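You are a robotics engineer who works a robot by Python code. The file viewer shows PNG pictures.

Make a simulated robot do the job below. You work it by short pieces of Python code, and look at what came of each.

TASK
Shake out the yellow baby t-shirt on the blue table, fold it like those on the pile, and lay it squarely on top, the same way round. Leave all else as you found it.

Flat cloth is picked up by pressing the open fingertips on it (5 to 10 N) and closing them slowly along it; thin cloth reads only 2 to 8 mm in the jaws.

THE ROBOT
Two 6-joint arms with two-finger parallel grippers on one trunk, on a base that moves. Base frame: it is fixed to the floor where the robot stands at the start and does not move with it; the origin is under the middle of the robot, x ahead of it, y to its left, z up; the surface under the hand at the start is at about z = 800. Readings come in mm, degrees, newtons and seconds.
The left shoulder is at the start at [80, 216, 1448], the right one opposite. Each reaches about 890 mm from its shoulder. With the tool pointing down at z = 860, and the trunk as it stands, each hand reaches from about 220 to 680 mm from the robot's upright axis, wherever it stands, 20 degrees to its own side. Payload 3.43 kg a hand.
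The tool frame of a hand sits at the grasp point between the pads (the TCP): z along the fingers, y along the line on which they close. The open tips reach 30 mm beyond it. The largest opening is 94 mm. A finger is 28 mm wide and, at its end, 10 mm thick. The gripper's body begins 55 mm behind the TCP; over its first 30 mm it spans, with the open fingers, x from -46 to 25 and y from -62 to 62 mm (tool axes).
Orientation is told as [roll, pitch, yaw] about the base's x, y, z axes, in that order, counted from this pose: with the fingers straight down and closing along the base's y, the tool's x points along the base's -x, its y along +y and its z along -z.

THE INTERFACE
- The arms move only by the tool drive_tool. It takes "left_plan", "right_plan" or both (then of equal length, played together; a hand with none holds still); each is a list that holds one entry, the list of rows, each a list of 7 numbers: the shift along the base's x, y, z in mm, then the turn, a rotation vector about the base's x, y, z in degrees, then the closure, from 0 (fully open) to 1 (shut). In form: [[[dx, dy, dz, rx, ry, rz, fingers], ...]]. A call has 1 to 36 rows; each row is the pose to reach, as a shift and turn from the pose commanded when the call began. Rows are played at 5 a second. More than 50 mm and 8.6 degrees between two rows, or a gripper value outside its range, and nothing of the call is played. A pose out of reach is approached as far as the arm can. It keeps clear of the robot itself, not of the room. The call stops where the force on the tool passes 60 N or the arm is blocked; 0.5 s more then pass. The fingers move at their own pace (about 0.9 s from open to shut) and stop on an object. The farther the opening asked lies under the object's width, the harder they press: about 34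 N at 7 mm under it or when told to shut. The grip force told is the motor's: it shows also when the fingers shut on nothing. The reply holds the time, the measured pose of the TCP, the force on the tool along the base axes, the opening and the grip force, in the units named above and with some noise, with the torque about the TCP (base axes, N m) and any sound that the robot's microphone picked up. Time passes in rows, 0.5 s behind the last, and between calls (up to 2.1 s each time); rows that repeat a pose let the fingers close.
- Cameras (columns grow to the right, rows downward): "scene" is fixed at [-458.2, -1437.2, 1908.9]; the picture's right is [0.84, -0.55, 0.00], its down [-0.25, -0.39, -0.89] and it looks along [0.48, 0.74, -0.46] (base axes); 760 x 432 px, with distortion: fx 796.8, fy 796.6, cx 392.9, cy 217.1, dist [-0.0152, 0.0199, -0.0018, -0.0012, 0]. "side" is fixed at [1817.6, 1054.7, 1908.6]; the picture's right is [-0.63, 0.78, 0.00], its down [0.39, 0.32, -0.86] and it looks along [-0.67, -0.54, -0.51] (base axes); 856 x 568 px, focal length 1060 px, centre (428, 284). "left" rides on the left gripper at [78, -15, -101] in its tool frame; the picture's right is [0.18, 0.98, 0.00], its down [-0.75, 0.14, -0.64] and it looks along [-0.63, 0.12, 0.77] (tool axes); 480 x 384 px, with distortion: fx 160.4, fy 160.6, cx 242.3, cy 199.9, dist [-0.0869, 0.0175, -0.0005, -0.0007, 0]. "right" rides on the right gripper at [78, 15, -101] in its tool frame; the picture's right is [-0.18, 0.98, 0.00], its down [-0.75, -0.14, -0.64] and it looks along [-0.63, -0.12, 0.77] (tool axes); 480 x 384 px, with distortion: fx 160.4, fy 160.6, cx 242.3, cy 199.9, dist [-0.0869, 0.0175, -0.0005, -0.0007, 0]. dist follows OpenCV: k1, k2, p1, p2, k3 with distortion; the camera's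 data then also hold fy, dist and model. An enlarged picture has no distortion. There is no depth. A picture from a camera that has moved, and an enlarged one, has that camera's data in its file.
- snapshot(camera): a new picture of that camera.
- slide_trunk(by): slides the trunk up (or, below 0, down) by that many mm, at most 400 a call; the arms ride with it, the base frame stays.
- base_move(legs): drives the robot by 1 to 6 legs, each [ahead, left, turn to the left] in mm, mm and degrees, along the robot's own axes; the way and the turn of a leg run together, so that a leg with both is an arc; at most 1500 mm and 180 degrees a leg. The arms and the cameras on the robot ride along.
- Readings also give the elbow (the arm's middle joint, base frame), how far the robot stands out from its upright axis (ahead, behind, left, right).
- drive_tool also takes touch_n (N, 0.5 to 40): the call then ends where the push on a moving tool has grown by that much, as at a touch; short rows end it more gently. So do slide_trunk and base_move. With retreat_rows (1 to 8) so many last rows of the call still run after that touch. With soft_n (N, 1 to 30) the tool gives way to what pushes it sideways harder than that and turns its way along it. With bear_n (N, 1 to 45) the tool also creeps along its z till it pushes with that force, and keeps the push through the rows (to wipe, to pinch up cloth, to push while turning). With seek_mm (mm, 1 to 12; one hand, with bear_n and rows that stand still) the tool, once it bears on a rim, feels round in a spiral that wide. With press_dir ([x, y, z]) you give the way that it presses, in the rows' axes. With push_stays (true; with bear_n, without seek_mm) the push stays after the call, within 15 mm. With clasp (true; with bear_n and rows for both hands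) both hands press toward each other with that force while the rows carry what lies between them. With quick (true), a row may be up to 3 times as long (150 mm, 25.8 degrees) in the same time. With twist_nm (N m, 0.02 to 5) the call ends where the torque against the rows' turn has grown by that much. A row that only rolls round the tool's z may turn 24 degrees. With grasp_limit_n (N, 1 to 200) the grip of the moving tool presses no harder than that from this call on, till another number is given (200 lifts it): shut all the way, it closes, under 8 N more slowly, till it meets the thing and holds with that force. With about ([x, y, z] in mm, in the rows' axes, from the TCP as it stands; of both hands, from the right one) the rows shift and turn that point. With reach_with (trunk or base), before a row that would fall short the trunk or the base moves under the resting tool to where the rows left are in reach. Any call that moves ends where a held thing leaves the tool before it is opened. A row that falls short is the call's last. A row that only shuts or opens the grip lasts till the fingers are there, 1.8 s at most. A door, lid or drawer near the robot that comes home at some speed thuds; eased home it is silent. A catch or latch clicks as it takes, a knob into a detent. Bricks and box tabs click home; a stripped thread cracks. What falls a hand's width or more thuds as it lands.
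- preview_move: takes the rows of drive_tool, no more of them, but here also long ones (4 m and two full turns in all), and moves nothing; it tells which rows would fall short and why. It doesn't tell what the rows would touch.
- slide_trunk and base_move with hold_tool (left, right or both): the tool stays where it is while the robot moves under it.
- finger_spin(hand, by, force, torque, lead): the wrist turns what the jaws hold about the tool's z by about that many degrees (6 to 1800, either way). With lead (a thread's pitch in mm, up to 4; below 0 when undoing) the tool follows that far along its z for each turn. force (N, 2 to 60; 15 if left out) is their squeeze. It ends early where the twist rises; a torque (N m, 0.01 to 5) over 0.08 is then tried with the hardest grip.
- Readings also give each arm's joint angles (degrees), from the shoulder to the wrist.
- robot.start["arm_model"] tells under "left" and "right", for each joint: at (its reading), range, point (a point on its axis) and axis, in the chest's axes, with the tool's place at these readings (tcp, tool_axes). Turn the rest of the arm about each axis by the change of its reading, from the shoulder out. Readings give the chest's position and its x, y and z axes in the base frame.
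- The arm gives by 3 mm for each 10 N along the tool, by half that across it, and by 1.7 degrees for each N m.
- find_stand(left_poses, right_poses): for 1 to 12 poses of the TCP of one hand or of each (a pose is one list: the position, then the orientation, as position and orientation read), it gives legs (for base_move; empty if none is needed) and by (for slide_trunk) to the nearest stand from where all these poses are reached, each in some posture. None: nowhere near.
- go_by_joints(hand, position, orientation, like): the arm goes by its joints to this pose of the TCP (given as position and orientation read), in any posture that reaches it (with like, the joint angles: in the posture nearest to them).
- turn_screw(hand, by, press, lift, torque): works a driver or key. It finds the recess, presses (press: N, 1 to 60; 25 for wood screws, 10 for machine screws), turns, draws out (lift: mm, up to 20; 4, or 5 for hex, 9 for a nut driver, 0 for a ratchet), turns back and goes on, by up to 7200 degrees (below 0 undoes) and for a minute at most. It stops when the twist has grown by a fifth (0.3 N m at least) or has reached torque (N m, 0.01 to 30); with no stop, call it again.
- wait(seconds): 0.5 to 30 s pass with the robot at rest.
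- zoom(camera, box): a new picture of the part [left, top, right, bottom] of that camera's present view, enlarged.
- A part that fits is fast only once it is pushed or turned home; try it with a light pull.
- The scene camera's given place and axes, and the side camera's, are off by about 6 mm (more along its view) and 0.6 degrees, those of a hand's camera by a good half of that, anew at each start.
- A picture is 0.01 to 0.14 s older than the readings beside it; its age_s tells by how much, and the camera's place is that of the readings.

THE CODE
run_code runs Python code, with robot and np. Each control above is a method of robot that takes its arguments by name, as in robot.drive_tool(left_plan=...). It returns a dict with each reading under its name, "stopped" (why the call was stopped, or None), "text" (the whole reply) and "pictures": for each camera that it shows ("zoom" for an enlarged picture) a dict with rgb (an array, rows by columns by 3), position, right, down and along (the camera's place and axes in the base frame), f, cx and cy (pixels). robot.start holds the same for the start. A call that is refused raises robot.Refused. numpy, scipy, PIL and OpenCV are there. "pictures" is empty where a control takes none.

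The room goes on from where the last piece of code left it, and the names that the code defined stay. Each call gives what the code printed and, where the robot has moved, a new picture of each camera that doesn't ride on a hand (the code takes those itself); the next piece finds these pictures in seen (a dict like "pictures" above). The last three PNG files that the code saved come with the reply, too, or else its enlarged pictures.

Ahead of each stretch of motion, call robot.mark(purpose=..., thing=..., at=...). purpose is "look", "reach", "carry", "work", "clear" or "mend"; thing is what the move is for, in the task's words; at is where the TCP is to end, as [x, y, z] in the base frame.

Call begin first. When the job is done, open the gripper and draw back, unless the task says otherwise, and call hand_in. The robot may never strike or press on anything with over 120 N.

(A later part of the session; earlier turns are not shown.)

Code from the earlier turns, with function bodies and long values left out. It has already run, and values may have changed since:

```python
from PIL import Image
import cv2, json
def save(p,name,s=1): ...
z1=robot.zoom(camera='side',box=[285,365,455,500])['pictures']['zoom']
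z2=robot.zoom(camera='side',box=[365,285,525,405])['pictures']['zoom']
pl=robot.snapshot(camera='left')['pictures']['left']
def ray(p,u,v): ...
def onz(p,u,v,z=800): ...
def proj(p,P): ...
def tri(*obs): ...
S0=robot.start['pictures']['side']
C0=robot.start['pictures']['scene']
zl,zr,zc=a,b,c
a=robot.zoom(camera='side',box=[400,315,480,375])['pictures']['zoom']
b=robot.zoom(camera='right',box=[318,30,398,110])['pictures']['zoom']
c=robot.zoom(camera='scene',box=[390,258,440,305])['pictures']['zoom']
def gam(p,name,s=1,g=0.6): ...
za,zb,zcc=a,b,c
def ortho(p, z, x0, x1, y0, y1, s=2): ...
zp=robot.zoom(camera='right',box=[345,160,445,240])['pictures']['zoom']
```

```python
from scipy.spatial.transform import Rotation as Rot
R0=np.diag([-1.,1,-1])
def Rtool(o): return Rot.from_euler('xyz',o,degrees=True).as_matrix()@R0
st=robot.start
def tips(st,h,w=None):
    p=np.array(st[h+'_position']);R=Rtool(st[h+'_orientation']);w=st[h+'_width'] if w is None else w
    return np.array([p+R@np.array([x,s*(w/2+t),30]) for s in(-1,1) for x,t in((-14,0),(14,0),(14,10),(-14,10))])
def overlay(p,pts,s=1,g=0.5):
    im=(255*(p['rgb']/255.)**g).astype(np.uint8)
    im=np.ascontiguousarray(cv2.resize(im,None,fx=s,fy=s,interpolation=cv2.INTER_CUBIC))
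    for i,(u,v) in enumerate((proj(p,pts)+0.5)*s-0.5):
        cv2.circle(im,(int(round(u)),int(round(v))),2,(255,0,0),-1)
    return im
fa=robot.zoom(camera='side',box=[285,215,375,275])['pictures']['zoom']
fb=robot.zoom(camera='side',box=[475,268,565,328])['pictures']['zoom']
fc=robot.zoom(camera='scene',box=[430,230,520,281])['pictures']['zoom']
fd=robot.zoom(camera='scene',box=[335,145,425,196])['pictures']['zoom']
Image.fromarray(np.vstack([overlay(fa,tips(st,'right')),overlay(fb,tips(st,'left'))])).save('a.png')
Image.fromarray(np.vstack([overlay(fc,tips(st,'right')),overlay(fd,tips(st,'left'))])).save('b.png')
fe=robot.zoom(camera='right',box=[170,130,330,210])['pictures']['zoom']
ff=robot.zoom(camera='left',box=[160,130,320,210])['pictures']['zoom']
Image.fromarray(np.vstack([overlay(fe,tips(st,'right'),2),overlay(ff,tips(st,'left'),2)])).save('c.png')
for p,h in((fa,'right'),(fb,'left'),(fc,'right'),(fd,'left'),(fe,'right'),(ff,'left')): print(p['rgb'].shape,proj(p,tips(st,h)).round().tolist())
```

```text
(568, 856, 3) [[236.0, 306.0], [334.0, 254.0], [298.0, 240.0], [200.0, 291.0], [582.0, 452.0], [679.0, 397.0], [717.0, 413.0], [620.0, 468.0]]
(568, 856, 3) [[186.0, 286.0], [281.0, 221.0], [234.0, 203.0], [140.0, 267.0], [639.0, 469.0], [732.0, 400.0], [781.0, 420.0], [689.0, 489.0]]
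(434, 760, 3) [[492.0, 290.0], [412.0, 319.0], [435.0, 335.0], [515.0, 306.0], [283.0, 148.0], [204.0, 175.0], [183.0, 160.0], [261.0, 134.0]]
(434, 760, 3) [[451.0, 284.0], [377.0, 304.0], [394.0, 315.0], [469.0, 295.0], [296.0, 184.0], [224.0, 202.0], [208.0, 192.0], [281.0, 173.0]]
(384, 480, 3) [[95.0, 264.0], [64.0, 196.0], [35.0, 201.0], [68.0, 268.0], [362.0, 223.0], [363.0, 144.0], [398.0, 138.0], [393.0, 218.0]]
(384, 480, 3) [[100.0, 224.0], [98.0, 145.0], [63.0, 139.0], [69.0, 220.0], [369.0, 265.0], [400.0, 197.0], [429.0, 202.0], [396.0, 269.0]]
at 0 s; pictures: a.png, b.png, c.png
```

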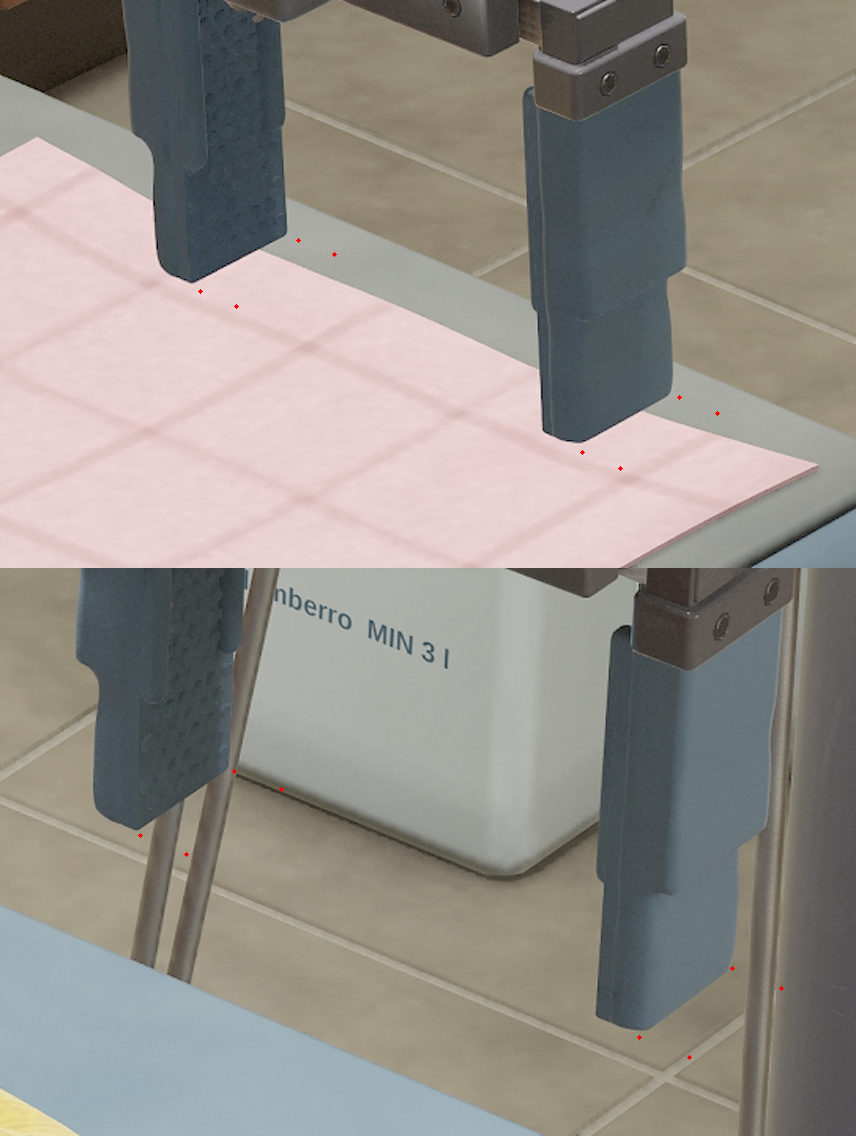

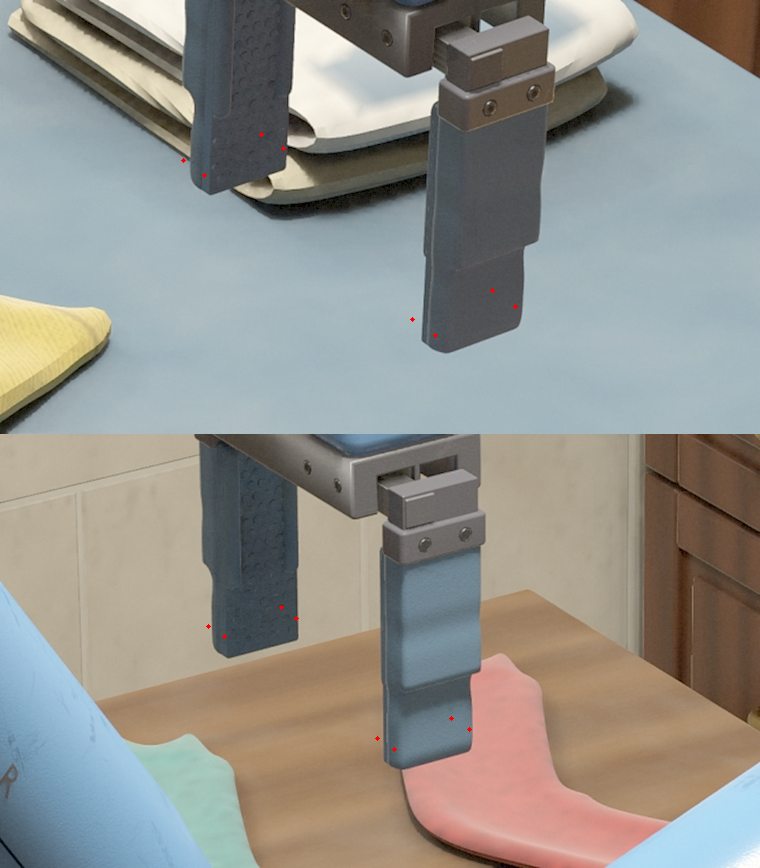

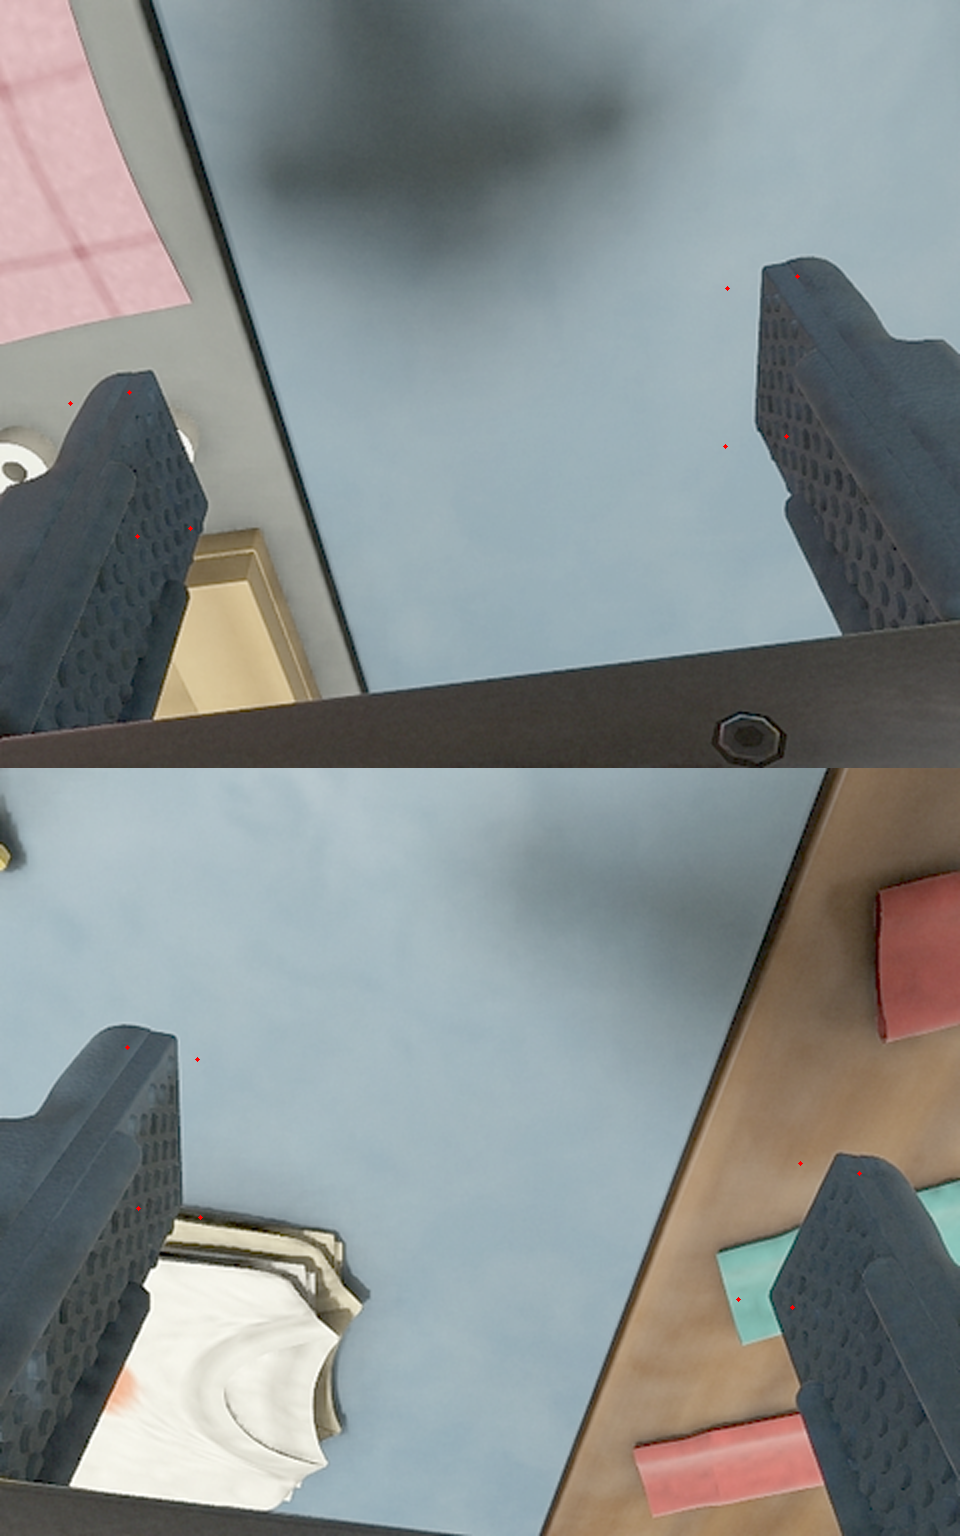

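```python
from scipy.optimize import least_squares
CAL={c:np.zeros(6) for c in('side','scene','left','right')}
def fix(p,cam,cal=None):
    c=(CAL if cal is None else cal)[cam]
    B=np.stack([p['right'],p['down'],p['along']],1).astype(float)
    B2=B@Rot.from_rotvec(c[3:],degrees=True).as_matrix()
    q=dict(p);q['position']=np.array(p['position'])+B@c[:3];q['right'],q['down'],q['along']=B2.T
    return q
tr,tl=tips(st,'right'),tips(st,'left')
known=[('side',fa,tr[0],193,282),('side',fa,tr[1],287,237),('side',fa,tr[4],543,434),
('side',fb,tl[0],138,261),('side',fb,tl[1],229,201),('side',fb,tl[4],597,448),
('scene',fc,tr[4],285,168),('scene',fc,tr[5],211,193),('scene',fc,tr[1],422,341),
('scene',fd,tl[4],297,206),('scene',fd,tl[5],228,223),('scene',fd,tl[1],384,327),
('right',fe,tr[0],103.5,256),('right',fe,tr[1],76,185.5),('right',fe,tr[4],378,214),('right',fe,tr[5],381.5,134),
('left',ff,tl[0],91.5,217.5),('left',ff,tl[1],88.5,134.5),('left',ff,tl[4],385.5,264),('left',ff,tl[5],418.5,193)]
feat=[
[('right',zb,155/2,262/2),('scene',zcc,490/1.3,508/1.3)],
[('right',zb,320/2,357/2),('scene',zcc,496/1.3,393/1.3)],
[('right',zb,612/2,137/2),('scene',zcc,345/1.3,305/1.3)],
[('right',zb,590/2,670/2),('scene',zcc,560/1.3,152/1.3),('side',za,182/1.2,235/1.2),('left',zl,420/2,455/2)],
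[('right',zb,458/2,522/2),('scene',zcc,513/1.3,303/1.3)],
[('right',zr,300/2,733/2),('scene',zcc,832/1.3,125/1.3),('side',z2,156,425),('left',zl,615/2,715/2)],
[('side',z2,681,264),('scene',zc,133/1.3,253/1.3)],
[('side',z1,667,305),('right',zp,758/1.8,293/1.8),('left',ff,338/2,(1335-768)/2)],
[('side',z1,523,429),('right',zp,582/1.8,490/1.8),('left',ff,327/2,(1465-768)/2)],
[('side',fa,818,466),('right',fe,191/2,303/2)],
[('side',S0,381,265),('scene',C0,408,363)],
[('side',S0,627,369),('scene',C0,290,251)],
[('side',S0,421,548),('left',pl,499/2,474/2)],
]
cams=['side','scene','left','right']
def unpack(x): return {c:x[6*i:6*i+6] for i,c in enumerate(cams)},x[24:].reshape(-1,3)
def rerr(cam,p,X,u,v,cal):
    o,d=ray(fix(p,cam,cal),u,v);w=X-o;return w-d*(d@w)
def res(x):
    cal,X=unpack(x);r=[]
    for c in cams:
        s=(6,0.6) if c in('side','scene') else (3.5,0.35)
        r+=list(cal[c][:3]/s[0])+list(cal[c][3:]/s[1])
    for cam,p,P,u,v in known: r+=list(rerr(cam,p,P,u,v,cal)/1.0)
    for f,P in zip(feat,X):
        for cam,p,u,v in f: r+=list(rerr(cam,p,P,u,v,cal)/(1.5 if p['f']>1200 or cam in('left','right') else 2.5))
    for i in (9,10,11,12): r.append((X[i][2]-800)/2)
    return np.array(r)
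X0=np.array([tri(*[(p,u,v) for c,p,u,v in f])[0] for f in feat])
sol=least_squares(res,np.r_[np.zeros(24),X0.ravel()],loss='soft_l1')
cal,X=unpack(sol.x);CAL.update(cal)
for c in cams: print(c,CAL[c].round(2))
for f,P in zip(feat,X): print(P.round(1),[round(float(np.linalg.norm(rerr(c,p,P,u,v,cal))),1) for c,p,u,v in f])
print([round(float(np.linalg.norm(rerr(c,p,P,u,v,cal))),1) for c,p,P,u,v in known])
def Z(cam,box): return fix(robot.zoom(camera=cam,box=[float(b) for b in box])['pictures']['zoom'],cam)
def SN(cam): return fix(robot.snapshot(camera=cam)['pictures'][cam],cam)
Image.fromarray(np.hstack([ortho(fix(zr,'right'),808,420,680,-110,130,2.5),ortho(fix(zl,'left'),808,420,680,-110,130,2.5)])).save('a.png')
Image.fromarray(np.hstack([ortho(fix(z2,'side'),808,380,680,-110,130,2.5),ortho(fix(zc,'scene'),808,380,680,-110,130,2.5)])).save('b.png')
```

```text
side [ 1.83  1.64 -1.92 -0.07  0.19  0.  ]
scene [-0.63 -0.22  1.47  0.18 -0.03  0.15]
left [-1.08 -0.6  11.28 -0.25 -0.18 -0.25]
right [-4.55  2.47  2.26  0.08  0.19 -0.18]
[504.  -59.9 804. ] [0.0, 0.0]
[520.4 -37.3 814.8] [0.5, 0.5]
[502.4  -8.  827.1] [0.3, 0.3]
[567.7   6.4 835.7] [0.4, 0.3, 0.2, 0.3]
[546.4  -7.2 812.1] [0.2, 0.2]
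[655.2  25.6 804.8] [1.3, 0.7, 0.6, 0.6]
[446.4 118.5 809.2] [0.3, 0.3]
[775.9 213.6 831.9] [0.5, 0.6, 0.8]
[862.5 215.  828.8] [0.3, 0.4, 0.3]
[ 574.5 -229.   902.7] [109.3, 8.1]
[ 352.6 -254.8  799.2] [1.2, 0.9]
[359.7 344.8 799.2] [1.1, 0.8]
[945.3 338.4 799.3] [1.7, 0.5]
[0.8, 1.0, 0.9, 0.8, 1.2, 0.7, 1.2, 0.7, 0.9, 1.0, 0.6, 0.9, 0.4, 0.6, 0.7, 0.4, 0.8, 0.8, 0.8, 0.6]
at 0 s; pictures: a.png, b.png
```

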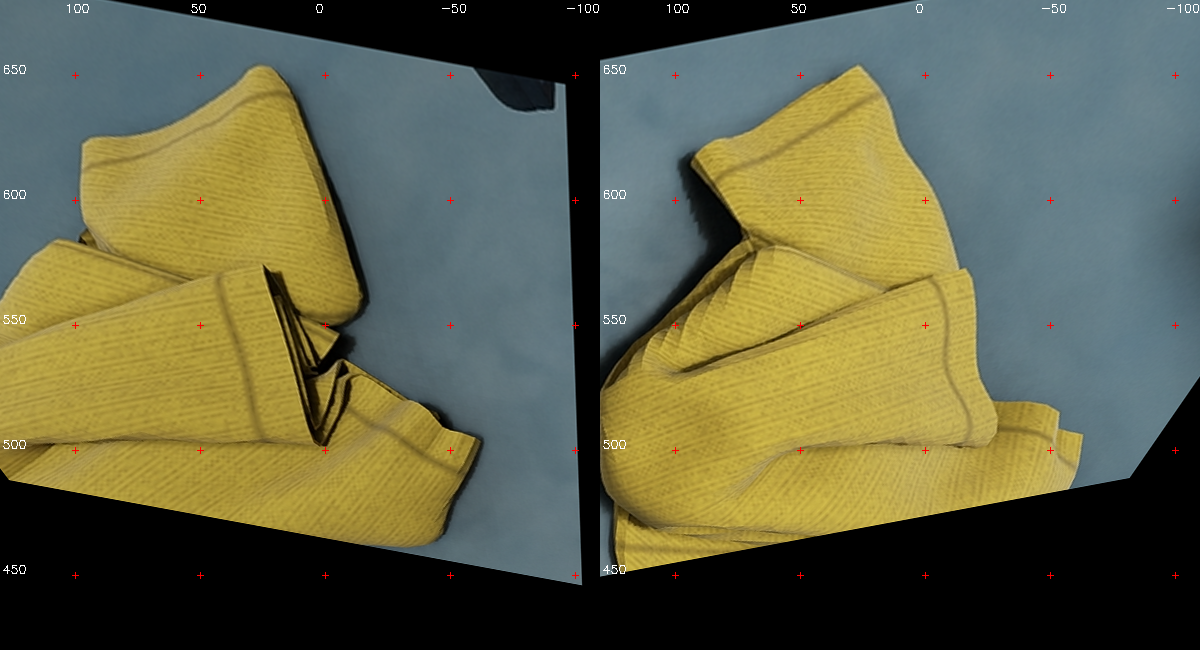

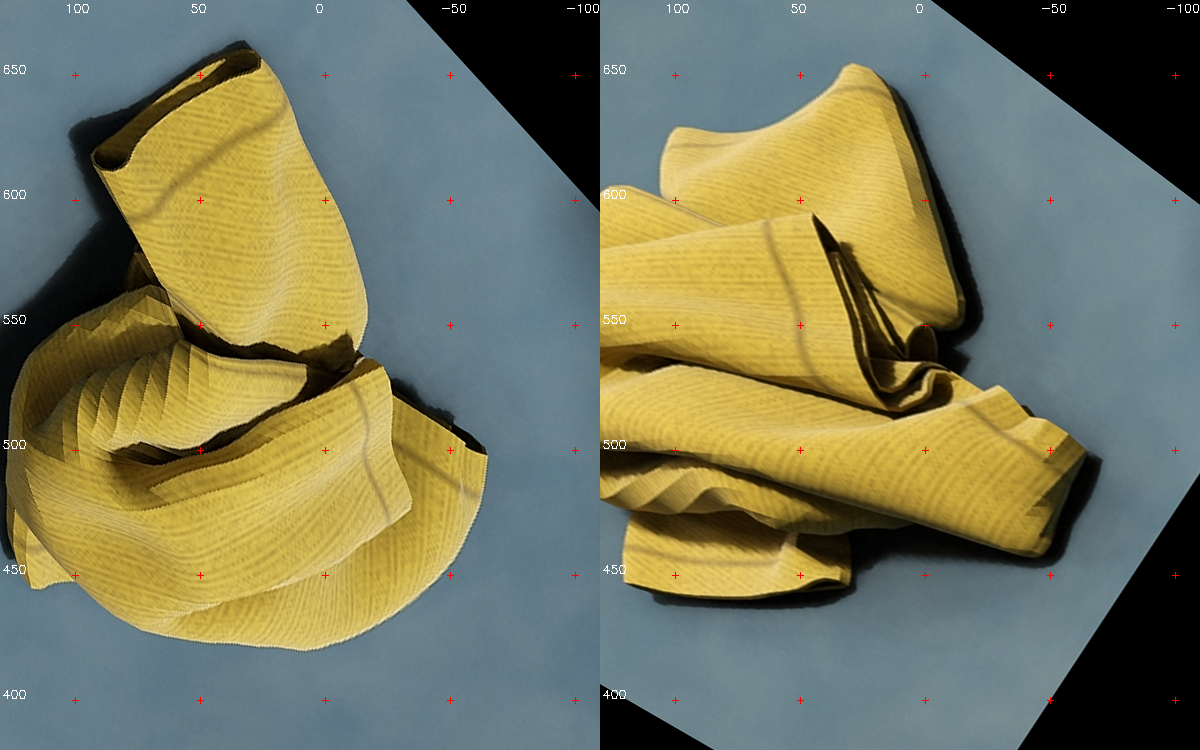

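```python
feat.pop(9)
kn2=[]
for cam,p,P,u,v in known:
    h='right' if P[1]<0 else 'left'
    R=Rtool(st[h+'_orientation']);loc=R.T@(P-np.array(st[h+'_position']))
    kn2.append((cam,p,P,u,v,R,np.sign(loc)))
def res(x):
    g=x[-3:];cal,X=unpack(x[:-3]);r=list(g/2)
    for c in cams:
        s=(4,0.4) if c in('side','scene') else (2.5,0.3)
        r+=list(cal[c][:3]/s[0])+list(cal[c][3:]/s[1])
    for cam,p,P,u,v,R,sg in kn2: r+=list(rerr(cam,p,P+R@(sg*g),u,v,cal)/0.7)
    for f,P in zip(feat,X):
        for cam,p,u,v in f: r+=list(rerr(cam,p,P,u,v,cal)/(1.2 if p['f']>1200 or cam in('left','right') else 2.5))
    for i in (9,10,11): r.append((X[i][2]-800)/2)
    return np.array(r)
X0=np.array([tri(*[(p,u,v) for c,p,u,v in f])[0] for f in feat])
sol=least_squares(res,np.r_[np.zeros(24),X0.ravel(),0,0,0])
cal,X=unpack(sol.x[:-3]);CAL.update(cal);print('finger',sol.x[-3:].round(2))
for c in cams: print(c,CAL[c].round(2))
for f,P in zip(feat,X): print(P.round(1),[round(float(np.linalg.norm(rerr(c,p,P,u,v,cal))),1) for c,p,u,v in f])
print([round(float(np.linalg.norm(rerr(c,p,P+R@(sg*sol.x[-3:]),u,v,cal))),1) for c,p,P,u,v,R,sg in kn2])
AM=robot.start['arm_model']
def fk(h,q):
    m=AM[h];Rr=np.eye(3);t=np.zeros(3);pts=[]
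    for i in range(7):
        a=np.array(m['axis'][i]);P=np.array(m['point'][i]);pts.append(Rr@P+t)
        if np.linalg.norm(a)<.5: continue
        Ri=Rot.from_rotvec(a/np.linalg.norm(a)*(q[i]-m['at'][i]),degrees=True).as_matrix()
        t=Rr@(P-Ri@P)+t;Rr=Rr@Ri
    return Rr@np.array(m['tcp'])+t,Rr@np.array(m['tool_axes']).T,np.array(pts)
IDX=[0,1,3,4,5,6]
def ik(h,p,R,chest=(0,0,1448),head=0,q0=None):
    m=AM[h];Rc=Rot.from_euler('z',head,degrees=True).as_matrix()
    p=Rc.T@(np.array(p,float)-np.array(chest));R=Rc.T@R
    q0=np.array(m['at'] if q0 is None else q0,float);rg=np.array(m['range'])[IDX]
    def f(x):
        q=np.zeros(7);q[IDX]=x;P,Q,_=fk(h,q)
        return np.r_[P-p,3*Rot.from_matrix(Q@R.T).as_rotvec(degrees=True)]
    s=least_squares(f,np.clip(q0[IDX],rg[:,0]+.1,rg[:,1]-.1),bounds=(rg[:,0],rg[:,1]))
    q=np.zeros(7);q[IDX]=s.x
    return q.round(0),round(float(np.linalg.norm(s.fun)),1),(Rc@fk(h,q)[2][3]+chest).round()
print(ik('right',[500,-50,832],Rtool([0,0,0])))
print(robot.preview_move(right_plan=[[[-80,130,-155,0,0,0,0.5]]])['text'])
```

```text
finger [-0.39  0.96 -1.41]
side [ 1.58  1.39 -3.03 -0.04  0.2  -0.02]
scene [-0.09 -0.61  0.52  0.2  -0.04  0.14]
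left [-1.38  0.66  7.94 -0.23 -0.06 -0.23]
right [-4.26  3.53 -0.71 -0.08  0.03 -0.32]
[503.5 -60.5 805.9] [0.0, 0.0]
[519.9 -37.8 816.7] [0.6, 0.6]
[502.   -8.6 829.1] [0.2, 0.2]
[567.2   6.  837.5] [0.2, 0.4, 0.3, 0.3]
[546.   -7.7 814. ] [0.1, 0.1]
[654.9  25.4 806.5] [1.4, 0.7, 0.6, 0.9]
[446.2 118.5 810.8] [0.4, 0.4]
[776.  213.8 833.5] [0.5, 0.6, 0.8]
[862.7 215.3 830.5] [0.3, 0.5, 0.3]
[ 352.4 -254.9  800. ] [0.7, 0.6]
[359.4 344.9 799.9] [0.5, 0.5]
[946.2 339.3 800.4] [1.2, 0.3]
[0.7, 0.4, 0.2, 0.2, 0.2, 0.3, 0.3, 0.4, 0.2, 0.4, 0.4, 0.1, 0.5, 0.8, 0.2, 0.5, 0.3, 0.4, 0.6, 0.2]
(array([-22.,  17.,   0.,  66.,   0., -83.,  22.]), 0.0, array([ 211., -164., 1112.]))
every row is in reach
at 0 s; pictures: scene, side
```

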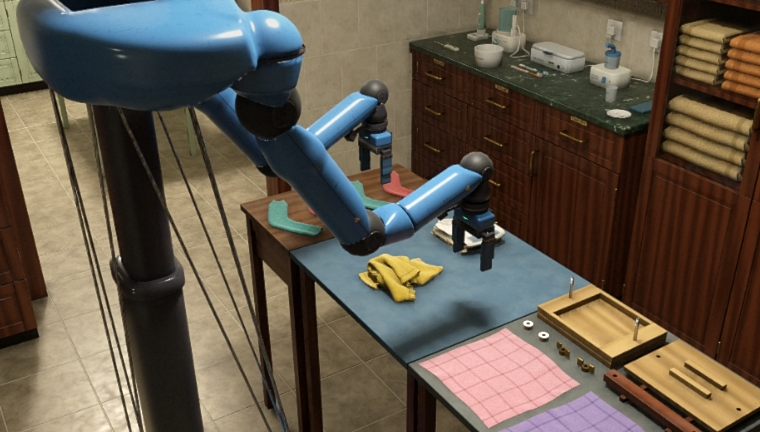

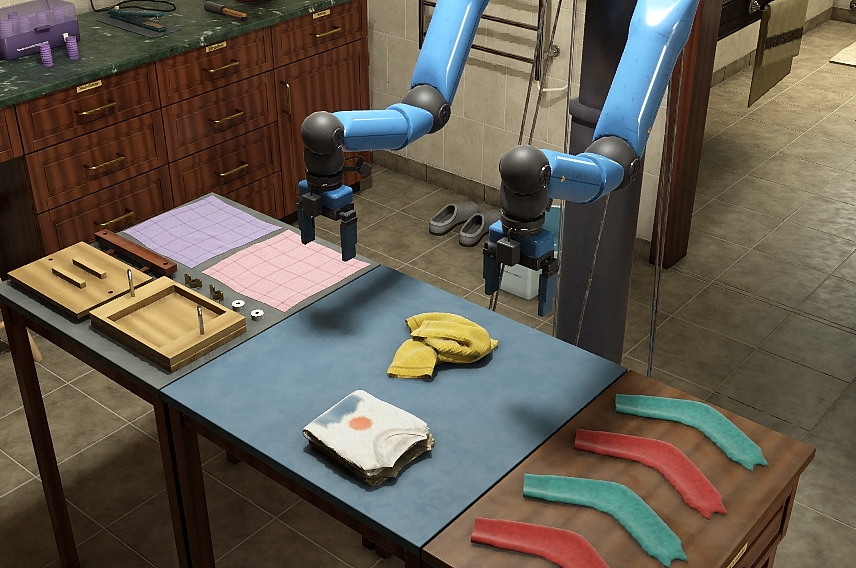

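```python
from scipy.spatial.transform import Slerp
from scipy.interpolate import PchipInterpolator
ST=dict(robot.start); GRIP={'left':0.,'right':0.}
def pose(h): return np.array(ST[h+'_position'],float),Rtool(ST[h+'_orientation'])
def cl(w): return float(np.clip(1-w/94.,0,1))
def RT(yaw=0,tilt=0,az=0):
    # tool down with yaw, then the fingers leaned by tilt toward azimuth az
    ax=np.array([np.sin(np.radians(az)),-np.cos(np.radians(az)),0])
    return Rot.from_rotvec(ax*tilt,degrees=True).as_matrix()@Rtool([0,0,yaw])
def tipP(P,R): return np.array(P,float)-R[:,2]*29.5   # TCP for a fingertip place
def show(r):
    print('stopped:',r['stopped'],'t',r.get('t'))
    for h in('left','right'):
        p=np.array(r[h+'_position']);R=Rtool(r[h+'_orientation'])
        print(h,p,r[h+'_orientation'],'tip',(p+29.5*R[:,2]).round(1),'F',r[h+'_wrist_force'],'w',r[h+'_width'],'g',r[h+'_grip_force'],'q',np.round(r[h+'_joint angles']).tolist())
    print('chest',r['chest position'],r['robot x, y, heading'], [l for l in r['text'].split('\n') if 'sound' in l.lower() or 'short' in l.lower()])
def plan(wps,step=35,rstep=7,ease=True,n=None):
    # wps: hand -> list of (pos,R,closure); same count for both hands
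    hs=list(wps);m=len(wps[hs[0]]);D={}
    for h in hs:
        p0,Rr=pose(h);P=[p0];Rs=[Rr];G=[GRIP[h]]
        for w in wps[h]:
            P.append(P[-1] if w[0] is None else np.array(w[0],float));Rs.append(Rs[-1] if w[1] is None else w[1]);G.append(G[-1] if w[2] is None else w[2])
        D[h]=(np.array(P),Rs,G)
    seg=[max(max(np.linalg.norm(D[h][0][i+1]-D[h][0][i])/step,np.degrees(Rot.from_matrix(D[h][1][i+1]@D[h][1][i].T).magnitude())/rstep,0.3) for h in hs) for i in range(m)]
    T=np.r_[0,np.cumsum(seg)]
    N=n or int(np.ceil(T[-1]))+(1 if ease else 0)
    while True:
        w=np.ones(N)
        if ease and N>2: w[0]=w[-1]=0.5
        ts=np.clip(np.cumsum(w)/w.sum()*T[-1],0,T[-1]);out={};ok=True
        for h in hs:
            P,Rs,G=D[h];ps=PchipInterpolator(T,P)(ts);rs=Slerp(T,Rot.from_matrix(Rs))(ts);gs=np.interp(ts,T,G)
            rows=np.c_[ps-P[0],(rs*Rot.from_matrix(Rs[0]).inv()).as_rotvec(degrees=True),gs];out[h]=rows
            dp=np.linalg.norm(np.diff(np.vstack([np.zeros(3),rows[:,:3]]),axis=0),axis=1).max()
            ra=Rot.concatenate([Rot.from_matrix(Rs[0]),rs]);dr=np.degrees((ra[1:]*ra[:-1].inv()).magnitude()).max()
            if dp>49 or dr>8.4: ok=False
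        if ok: return out
        N+=1
def run(rows,quiet=False,**kw):
    global ST
    r=robot.drive_tool(**{h+'_plan':[np.round(v,3).tolist()] for h,v in rows.items()},**kw)
    ST=r
    for h,v in rows.items(): GRIP[h]=float(np.array(v)[-1][6])
    if not quiet: show(r)
    return r
def prev(rows): print({h:len(v) for h,v in rows.items()},robot.preview_move(**{h+'_plan':[np.round(v,3).tolist()] for h,v in rows.items()})['text'])
def go(step=35,rstep=7,ease=True,n=None,kw={},**wps): return run(plan(wps,step,rstep,ease,n),**kw)
G1=np.array([497.,-44.5,0]);R1=RT(58)
robot.mark(purpose='reach',thing='yellow baby t-shirt, hem corner',at=[497,-44,832])
go(right=[([515,-70,920],RT(45),cl(50)),([497,-44.5,875],R1,cl(40))])
p=SN('right');save(p,'a.png',2)
Image.fromarray(ortho(Z('right',[120,60,360,252]),808,440,580,-110,30,5)).save('b.png')
```

```text
stopped: None t 2.7
left [ 583.5  247.9 1039.1] [0.0, 0.1, 0.0] tip [ 583.4  247.9 1009.6] F [0.1, 0.0, 0.6] w 94.0 g 0.0 q [4.0, 28.0, 0.0, 87.0, 0.0, -115.0, -4.0]
right [496.3 -44.4 874.9] [0.0, 0.1, 58.2] tip [496.3 -44.4 845.4] F [0.8, -0.5, 2.5] w 39.1 g 0.0 q [-22.0, 15.0, 0.0, 76.0, 0.0, -92.0, -36.0]
chest [0.4, 0.1, 1447.9] [-0.0, -0.3, -0.2] []
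at 3 s; pictures: scene, side, a.png, b.png
```

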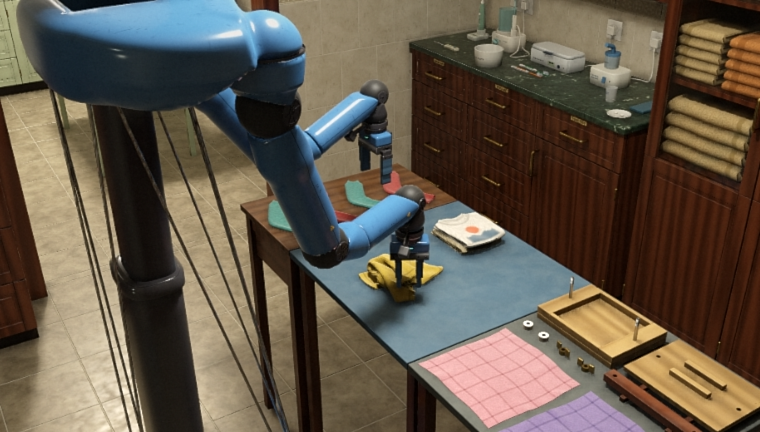

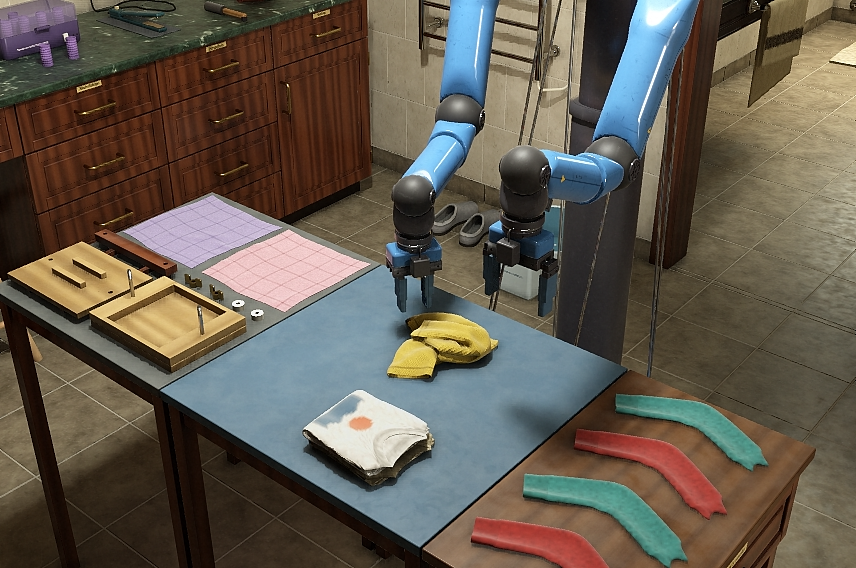

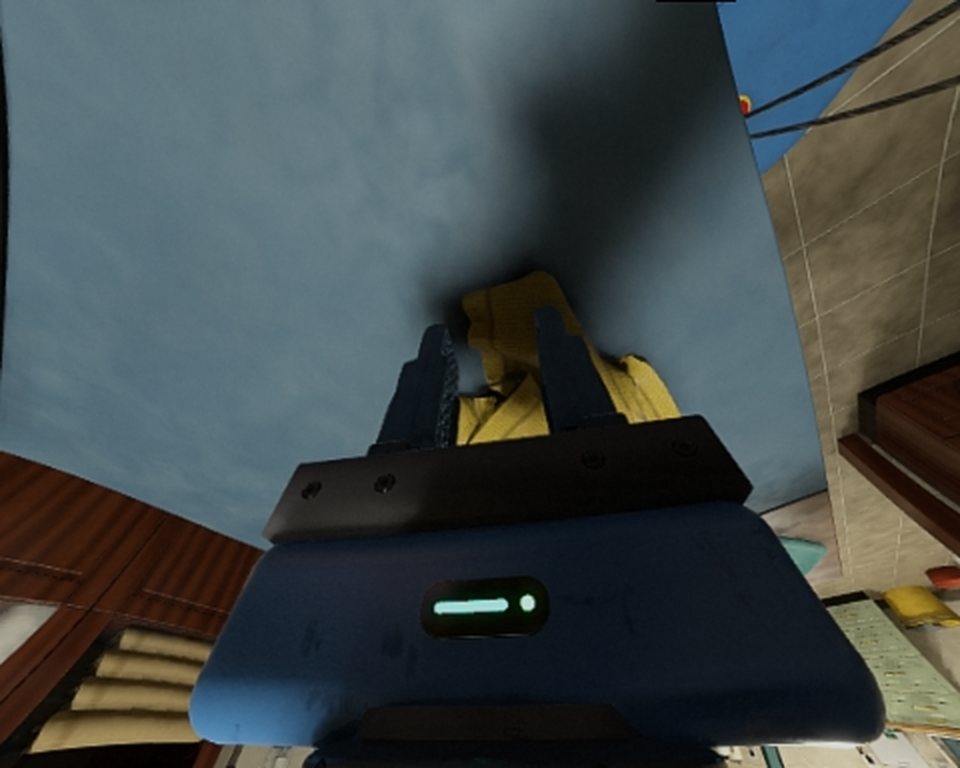

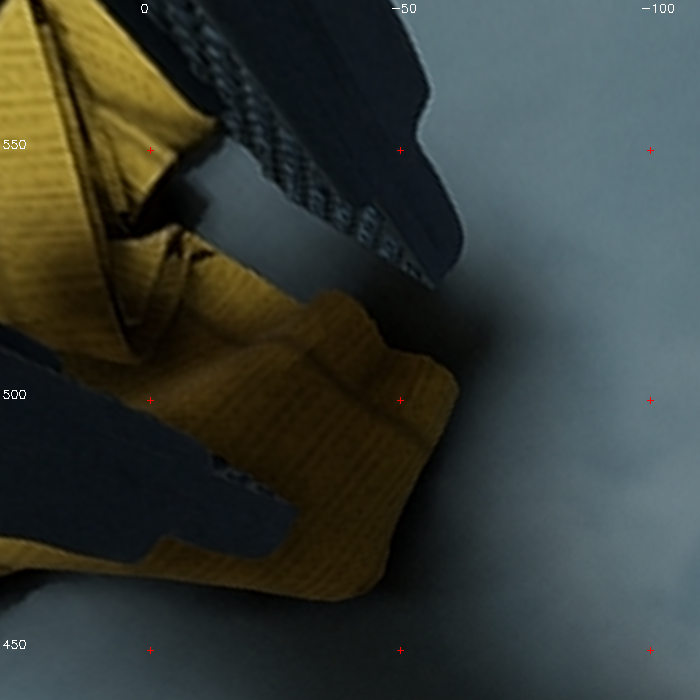

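```python
go(right=[([498.5,-45,840],R1,cl(40))],n=3,ease=False)
r=go(right=[([498.5,-45,824],R1,cl(40))],n=4,ease=False,kw=dict(touch_n=6))
def closerows(h,w0,n=8,hold=2): return np.array([[0,0,0,0,0,0,c] for c in list(np.linspace(cl(w0),1,n+1)[1:])+[1]*hold])
r=run({'right':closerows('right',40)},bear_n=7)
gam(Z('right',[170,100,330,228]),'a.png',2)
save(Z('scene',[355,245,455,315]),'b.png')
```

```text
stopped: None t 3.8
left [ 583.5  247.9 1039.1] [0.0, 0.1, 0.0] tip [ 583.4  247.9 1009.6] F [0.1, 0.0, 0.5] w 94.0 g 0.0 q [4.0, 28.0, 0.0, 87.0, 0.0, -115.0, -4.0]
right [498.7 -45.1 840.4] [0.1, 0.2, 57.7] tip [498.6 -45.2 810.9] F [0.2, -0.5, 0.2] w 39.1 g 0.0 q [-22.0, 17.0, 0.0, 68.0, 0.0, -85.0, -36.0]
chest [0.4, 0.1, 1447.9] [-0.0, -0.3, -0.2] []
stopped: stopped in row 4 (right hand): the force on the tool changed by as much as was asked; the commanded pose now lies on the row's line, as far along as the tool got t 5.1
left [ 583.8  248.  1038.7] [0.0, 0.1, 0.0] tip [ 583.7  248.  1009.2] F [-0.5, -0.5, 0.4] w 94.0 g 0.0 q [4.0, 28.0, 0.0, 87.0, 0.0, -115.0, -4.0]
right [499.7 -44.3 833.6] [0.3, -0.4, 57.7] tip [499.7 -44.  804.1] F [-0.6, -1.1, 3.4] w 39.1 g 0.1 q [-22.0, 17.0, 0.0, 66.0, 0.0, -83.0, -36.0]
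chest [0.8, 0.2, 1447.9] [0.1, -0.3, -0.2] []
stopped: None t 9.1
left [ 582.8  248.  1039.5] [0.0, 0.0, 0.0] tip [ 582.8  248.  1010. ] F [-0.7, -0.4, 0.6] w 94.0 g 0.1 q [4.0, 28.0, 0.0, 87.0, 0.0, -115.0, -4.0]
right [499.3 -44.5 833.2] [0.2, -0.3, 58.0] tip [499.3 -44.3 803.7] F [0.9, -0.2, 6.6] w 3.1 g 33.6 q [-22.0, 17.0, 0.0, 66.0, 0.0, -83.0, -36.0]
chest [-0.6, 0.2, 1447.9] [-0.0, -0.3, -0.2] []
at 9 s; pictures: scene, side, a.png, b.png
```

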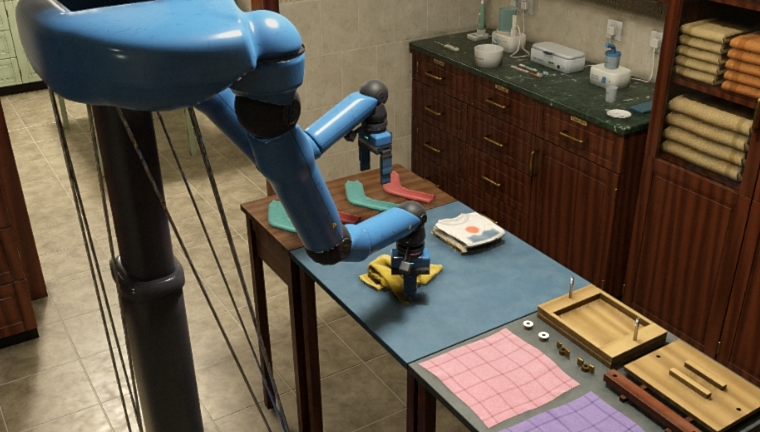

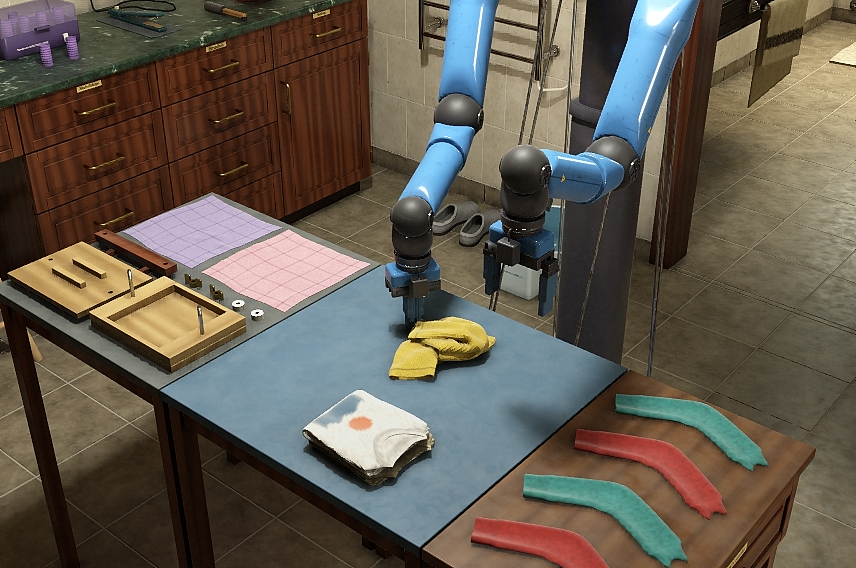

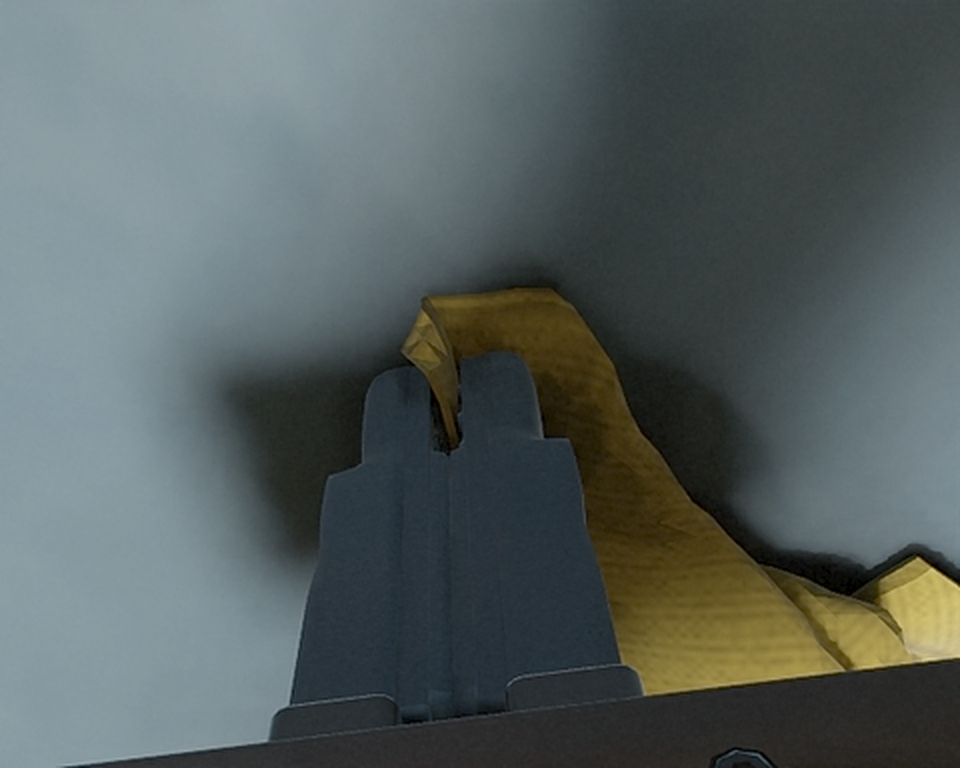

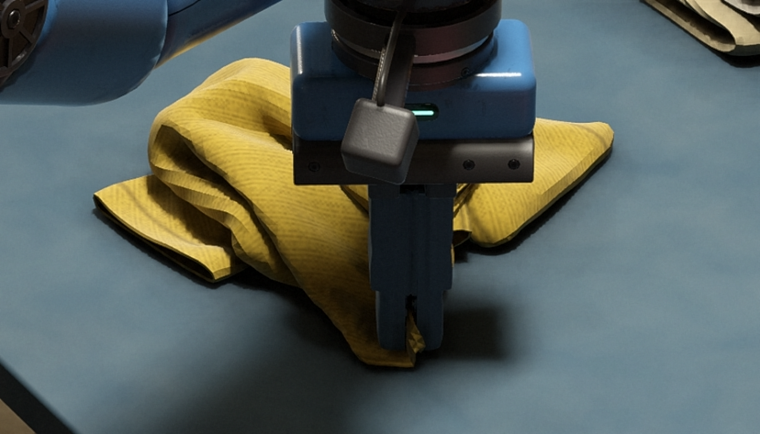

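```python
R2=RT(80,45,10);P2=tipP([580,-50,1235],R2)
w=[([505,-42,900],RT(60),1),([530,-50,1050],RT(70,20,10),1),(P2,R2,1)]
for p,R,_ in w: print(ik('right',p,R))
rows=plan({'right':w},step=35);prev(rows)
robot.mark(purpose='work',thing='yellow baby t-shirt, lift to shake out',at=P2.round().tolist())
r=run(rows)
a=Z('side',[300,90,560,390]);b=Z('scene',[330,70,540,320]);c=SN('left')
save(a,'a.png',1.3);save(b,'b.png',1.5);save(c,'c.png',2)
```

```text
(array([-22.,  17.,   0.,  79.,   0., -95., -38.]), 0.0, array([ 209., -163., 1112.]))
(array([ -22.,   14.,    0.,  108.,   -4., -103.,  -50.]), 0.0, array([ 193., -170., 1105.]))
(array([ -22.,   25.,    0.,  128.,   -9., -108.,  -64.]), 0.0, array([ 252., -146., 1135.]))
{'right': 14} every row is in reach
stopped: None t 12.4
left [ 583.5  247.9 1039.1] [0.0, 0.1, 0.0] tip [ 583.4  247.9 1009.6] F [-1.1, -1.1, 0.6] w 94.0 g 0.0 q [4.0, 28.0, 0.0, 87.0, 0.0, -115.0, -4.0]
right [ 559.1  -53.8 1251.9] [-43.3, -13.9, 85.4] tip [ 579.7  -50.3 1231.1] F [-1.1, 1.9, -1.8] w 3.1 g 33.8 q [-22.0, 24.0, 0.0, 128.0, -9.0, -108.0, -64.0]
chest [0.4, 0.1, 1447.9] [-0.0, -0.3, -0.2] []
at 13 s; pictures: scene, side, a.png, b.png, c.png
```

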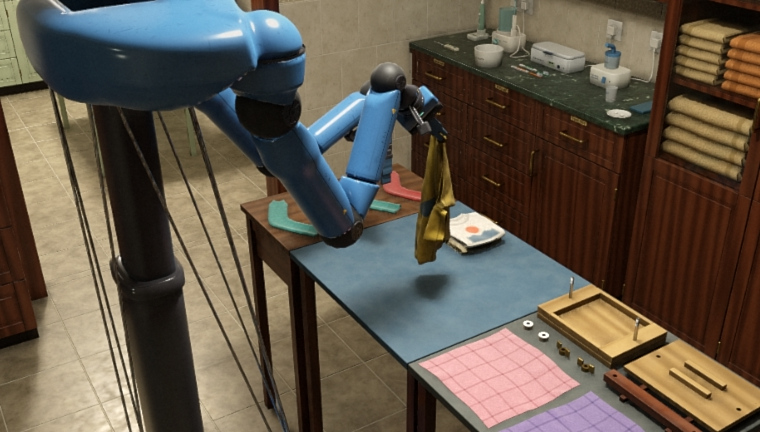

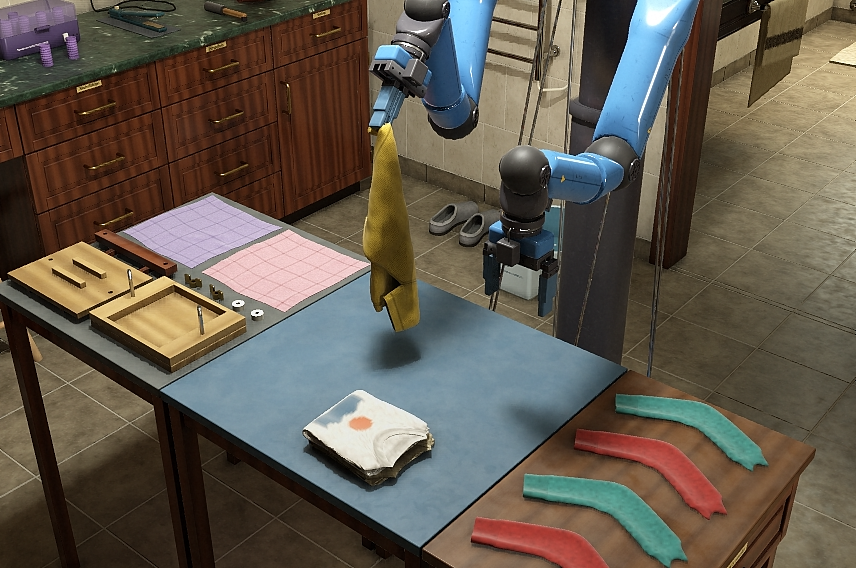

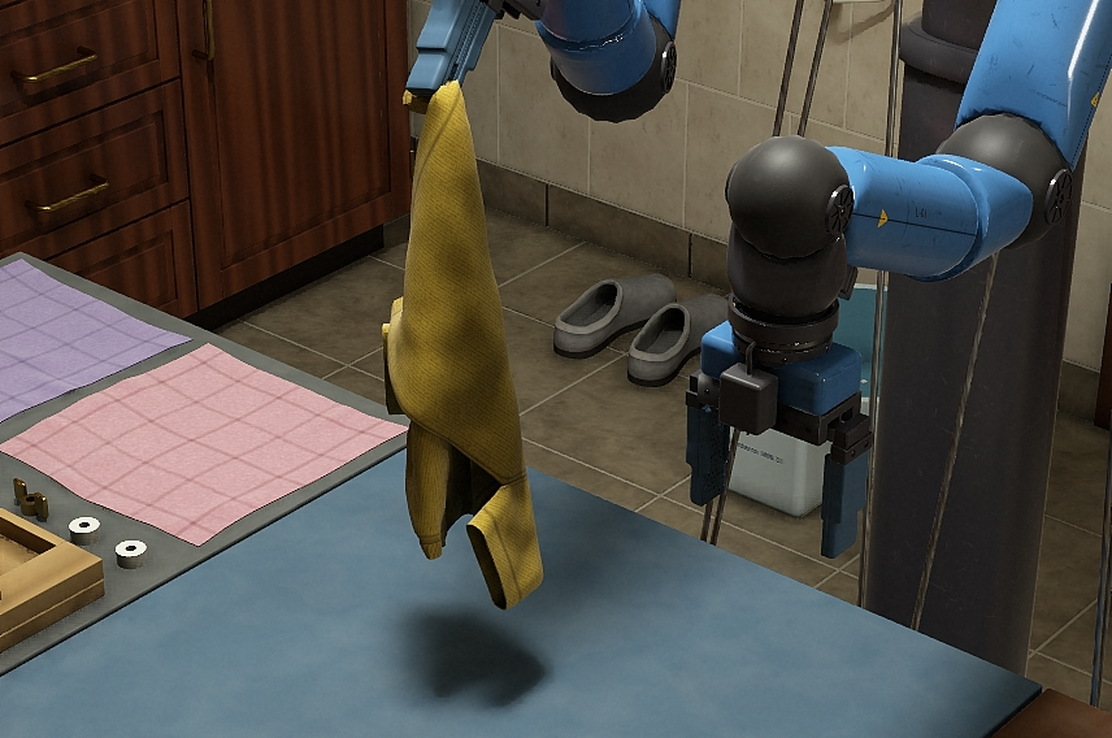

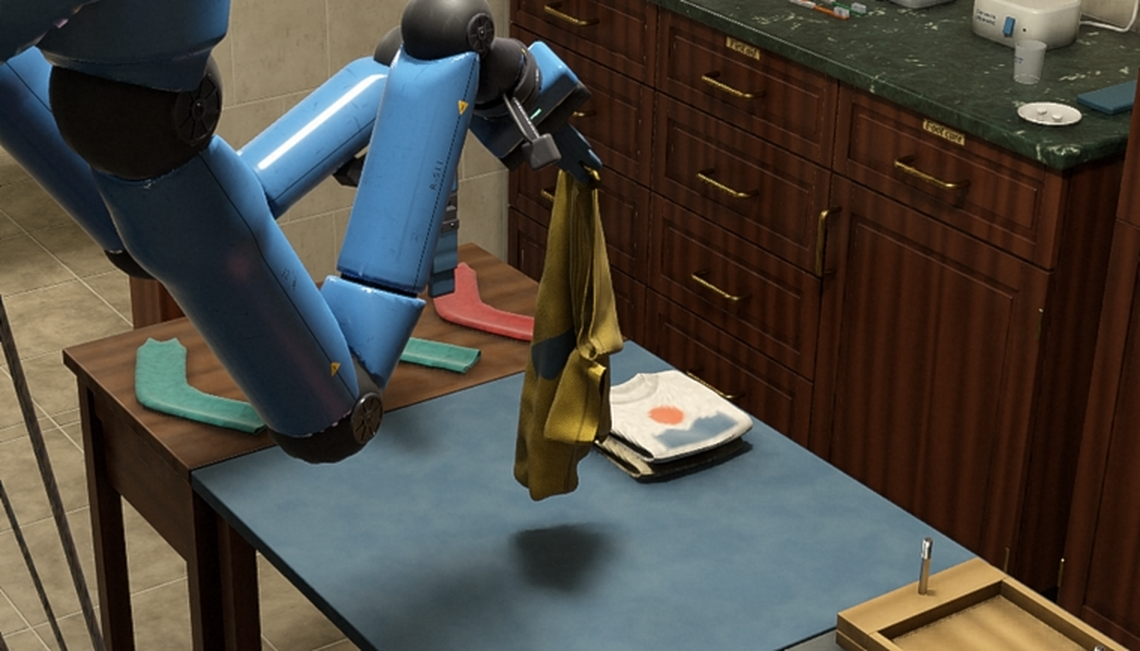

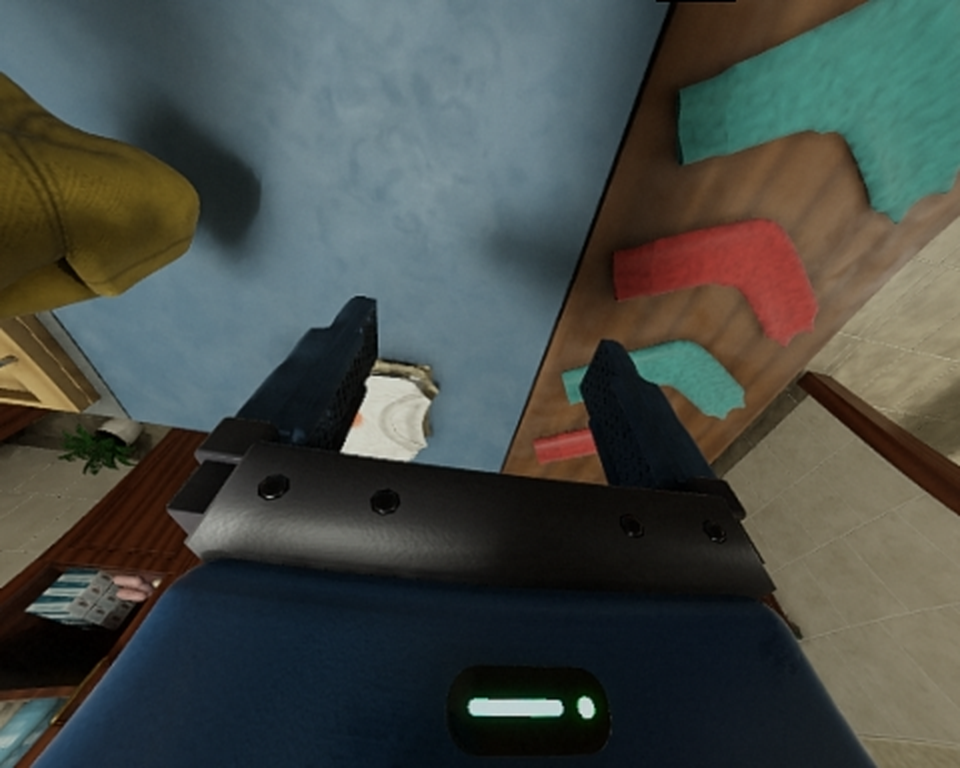

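```python
a=Z('scene',[395,175,485,270]);b=Z('scene',[395,125,485,220]);c=Z('side',[335,215,445,335]);d=SN('right')
ha,hb,hc,hd=a,b,c,d
def G(p,s=1,g=0.55): return cv2.resize((255*(p['rgb']/255.)**g).astype(np.uint8),None,fx=s,fy=s,interpolation=cv2.INTER_CUBIC)
Image.fromarray(np.vstack([G(b,1.5)[:,300:850],G(a,1.5)[:,300:850]])).save('a.png')
gam(c,'b.png',1.3);gam(d,'c.png',2)
```

```text
at 16 s; pictures: a.png, b.png, c.png
```

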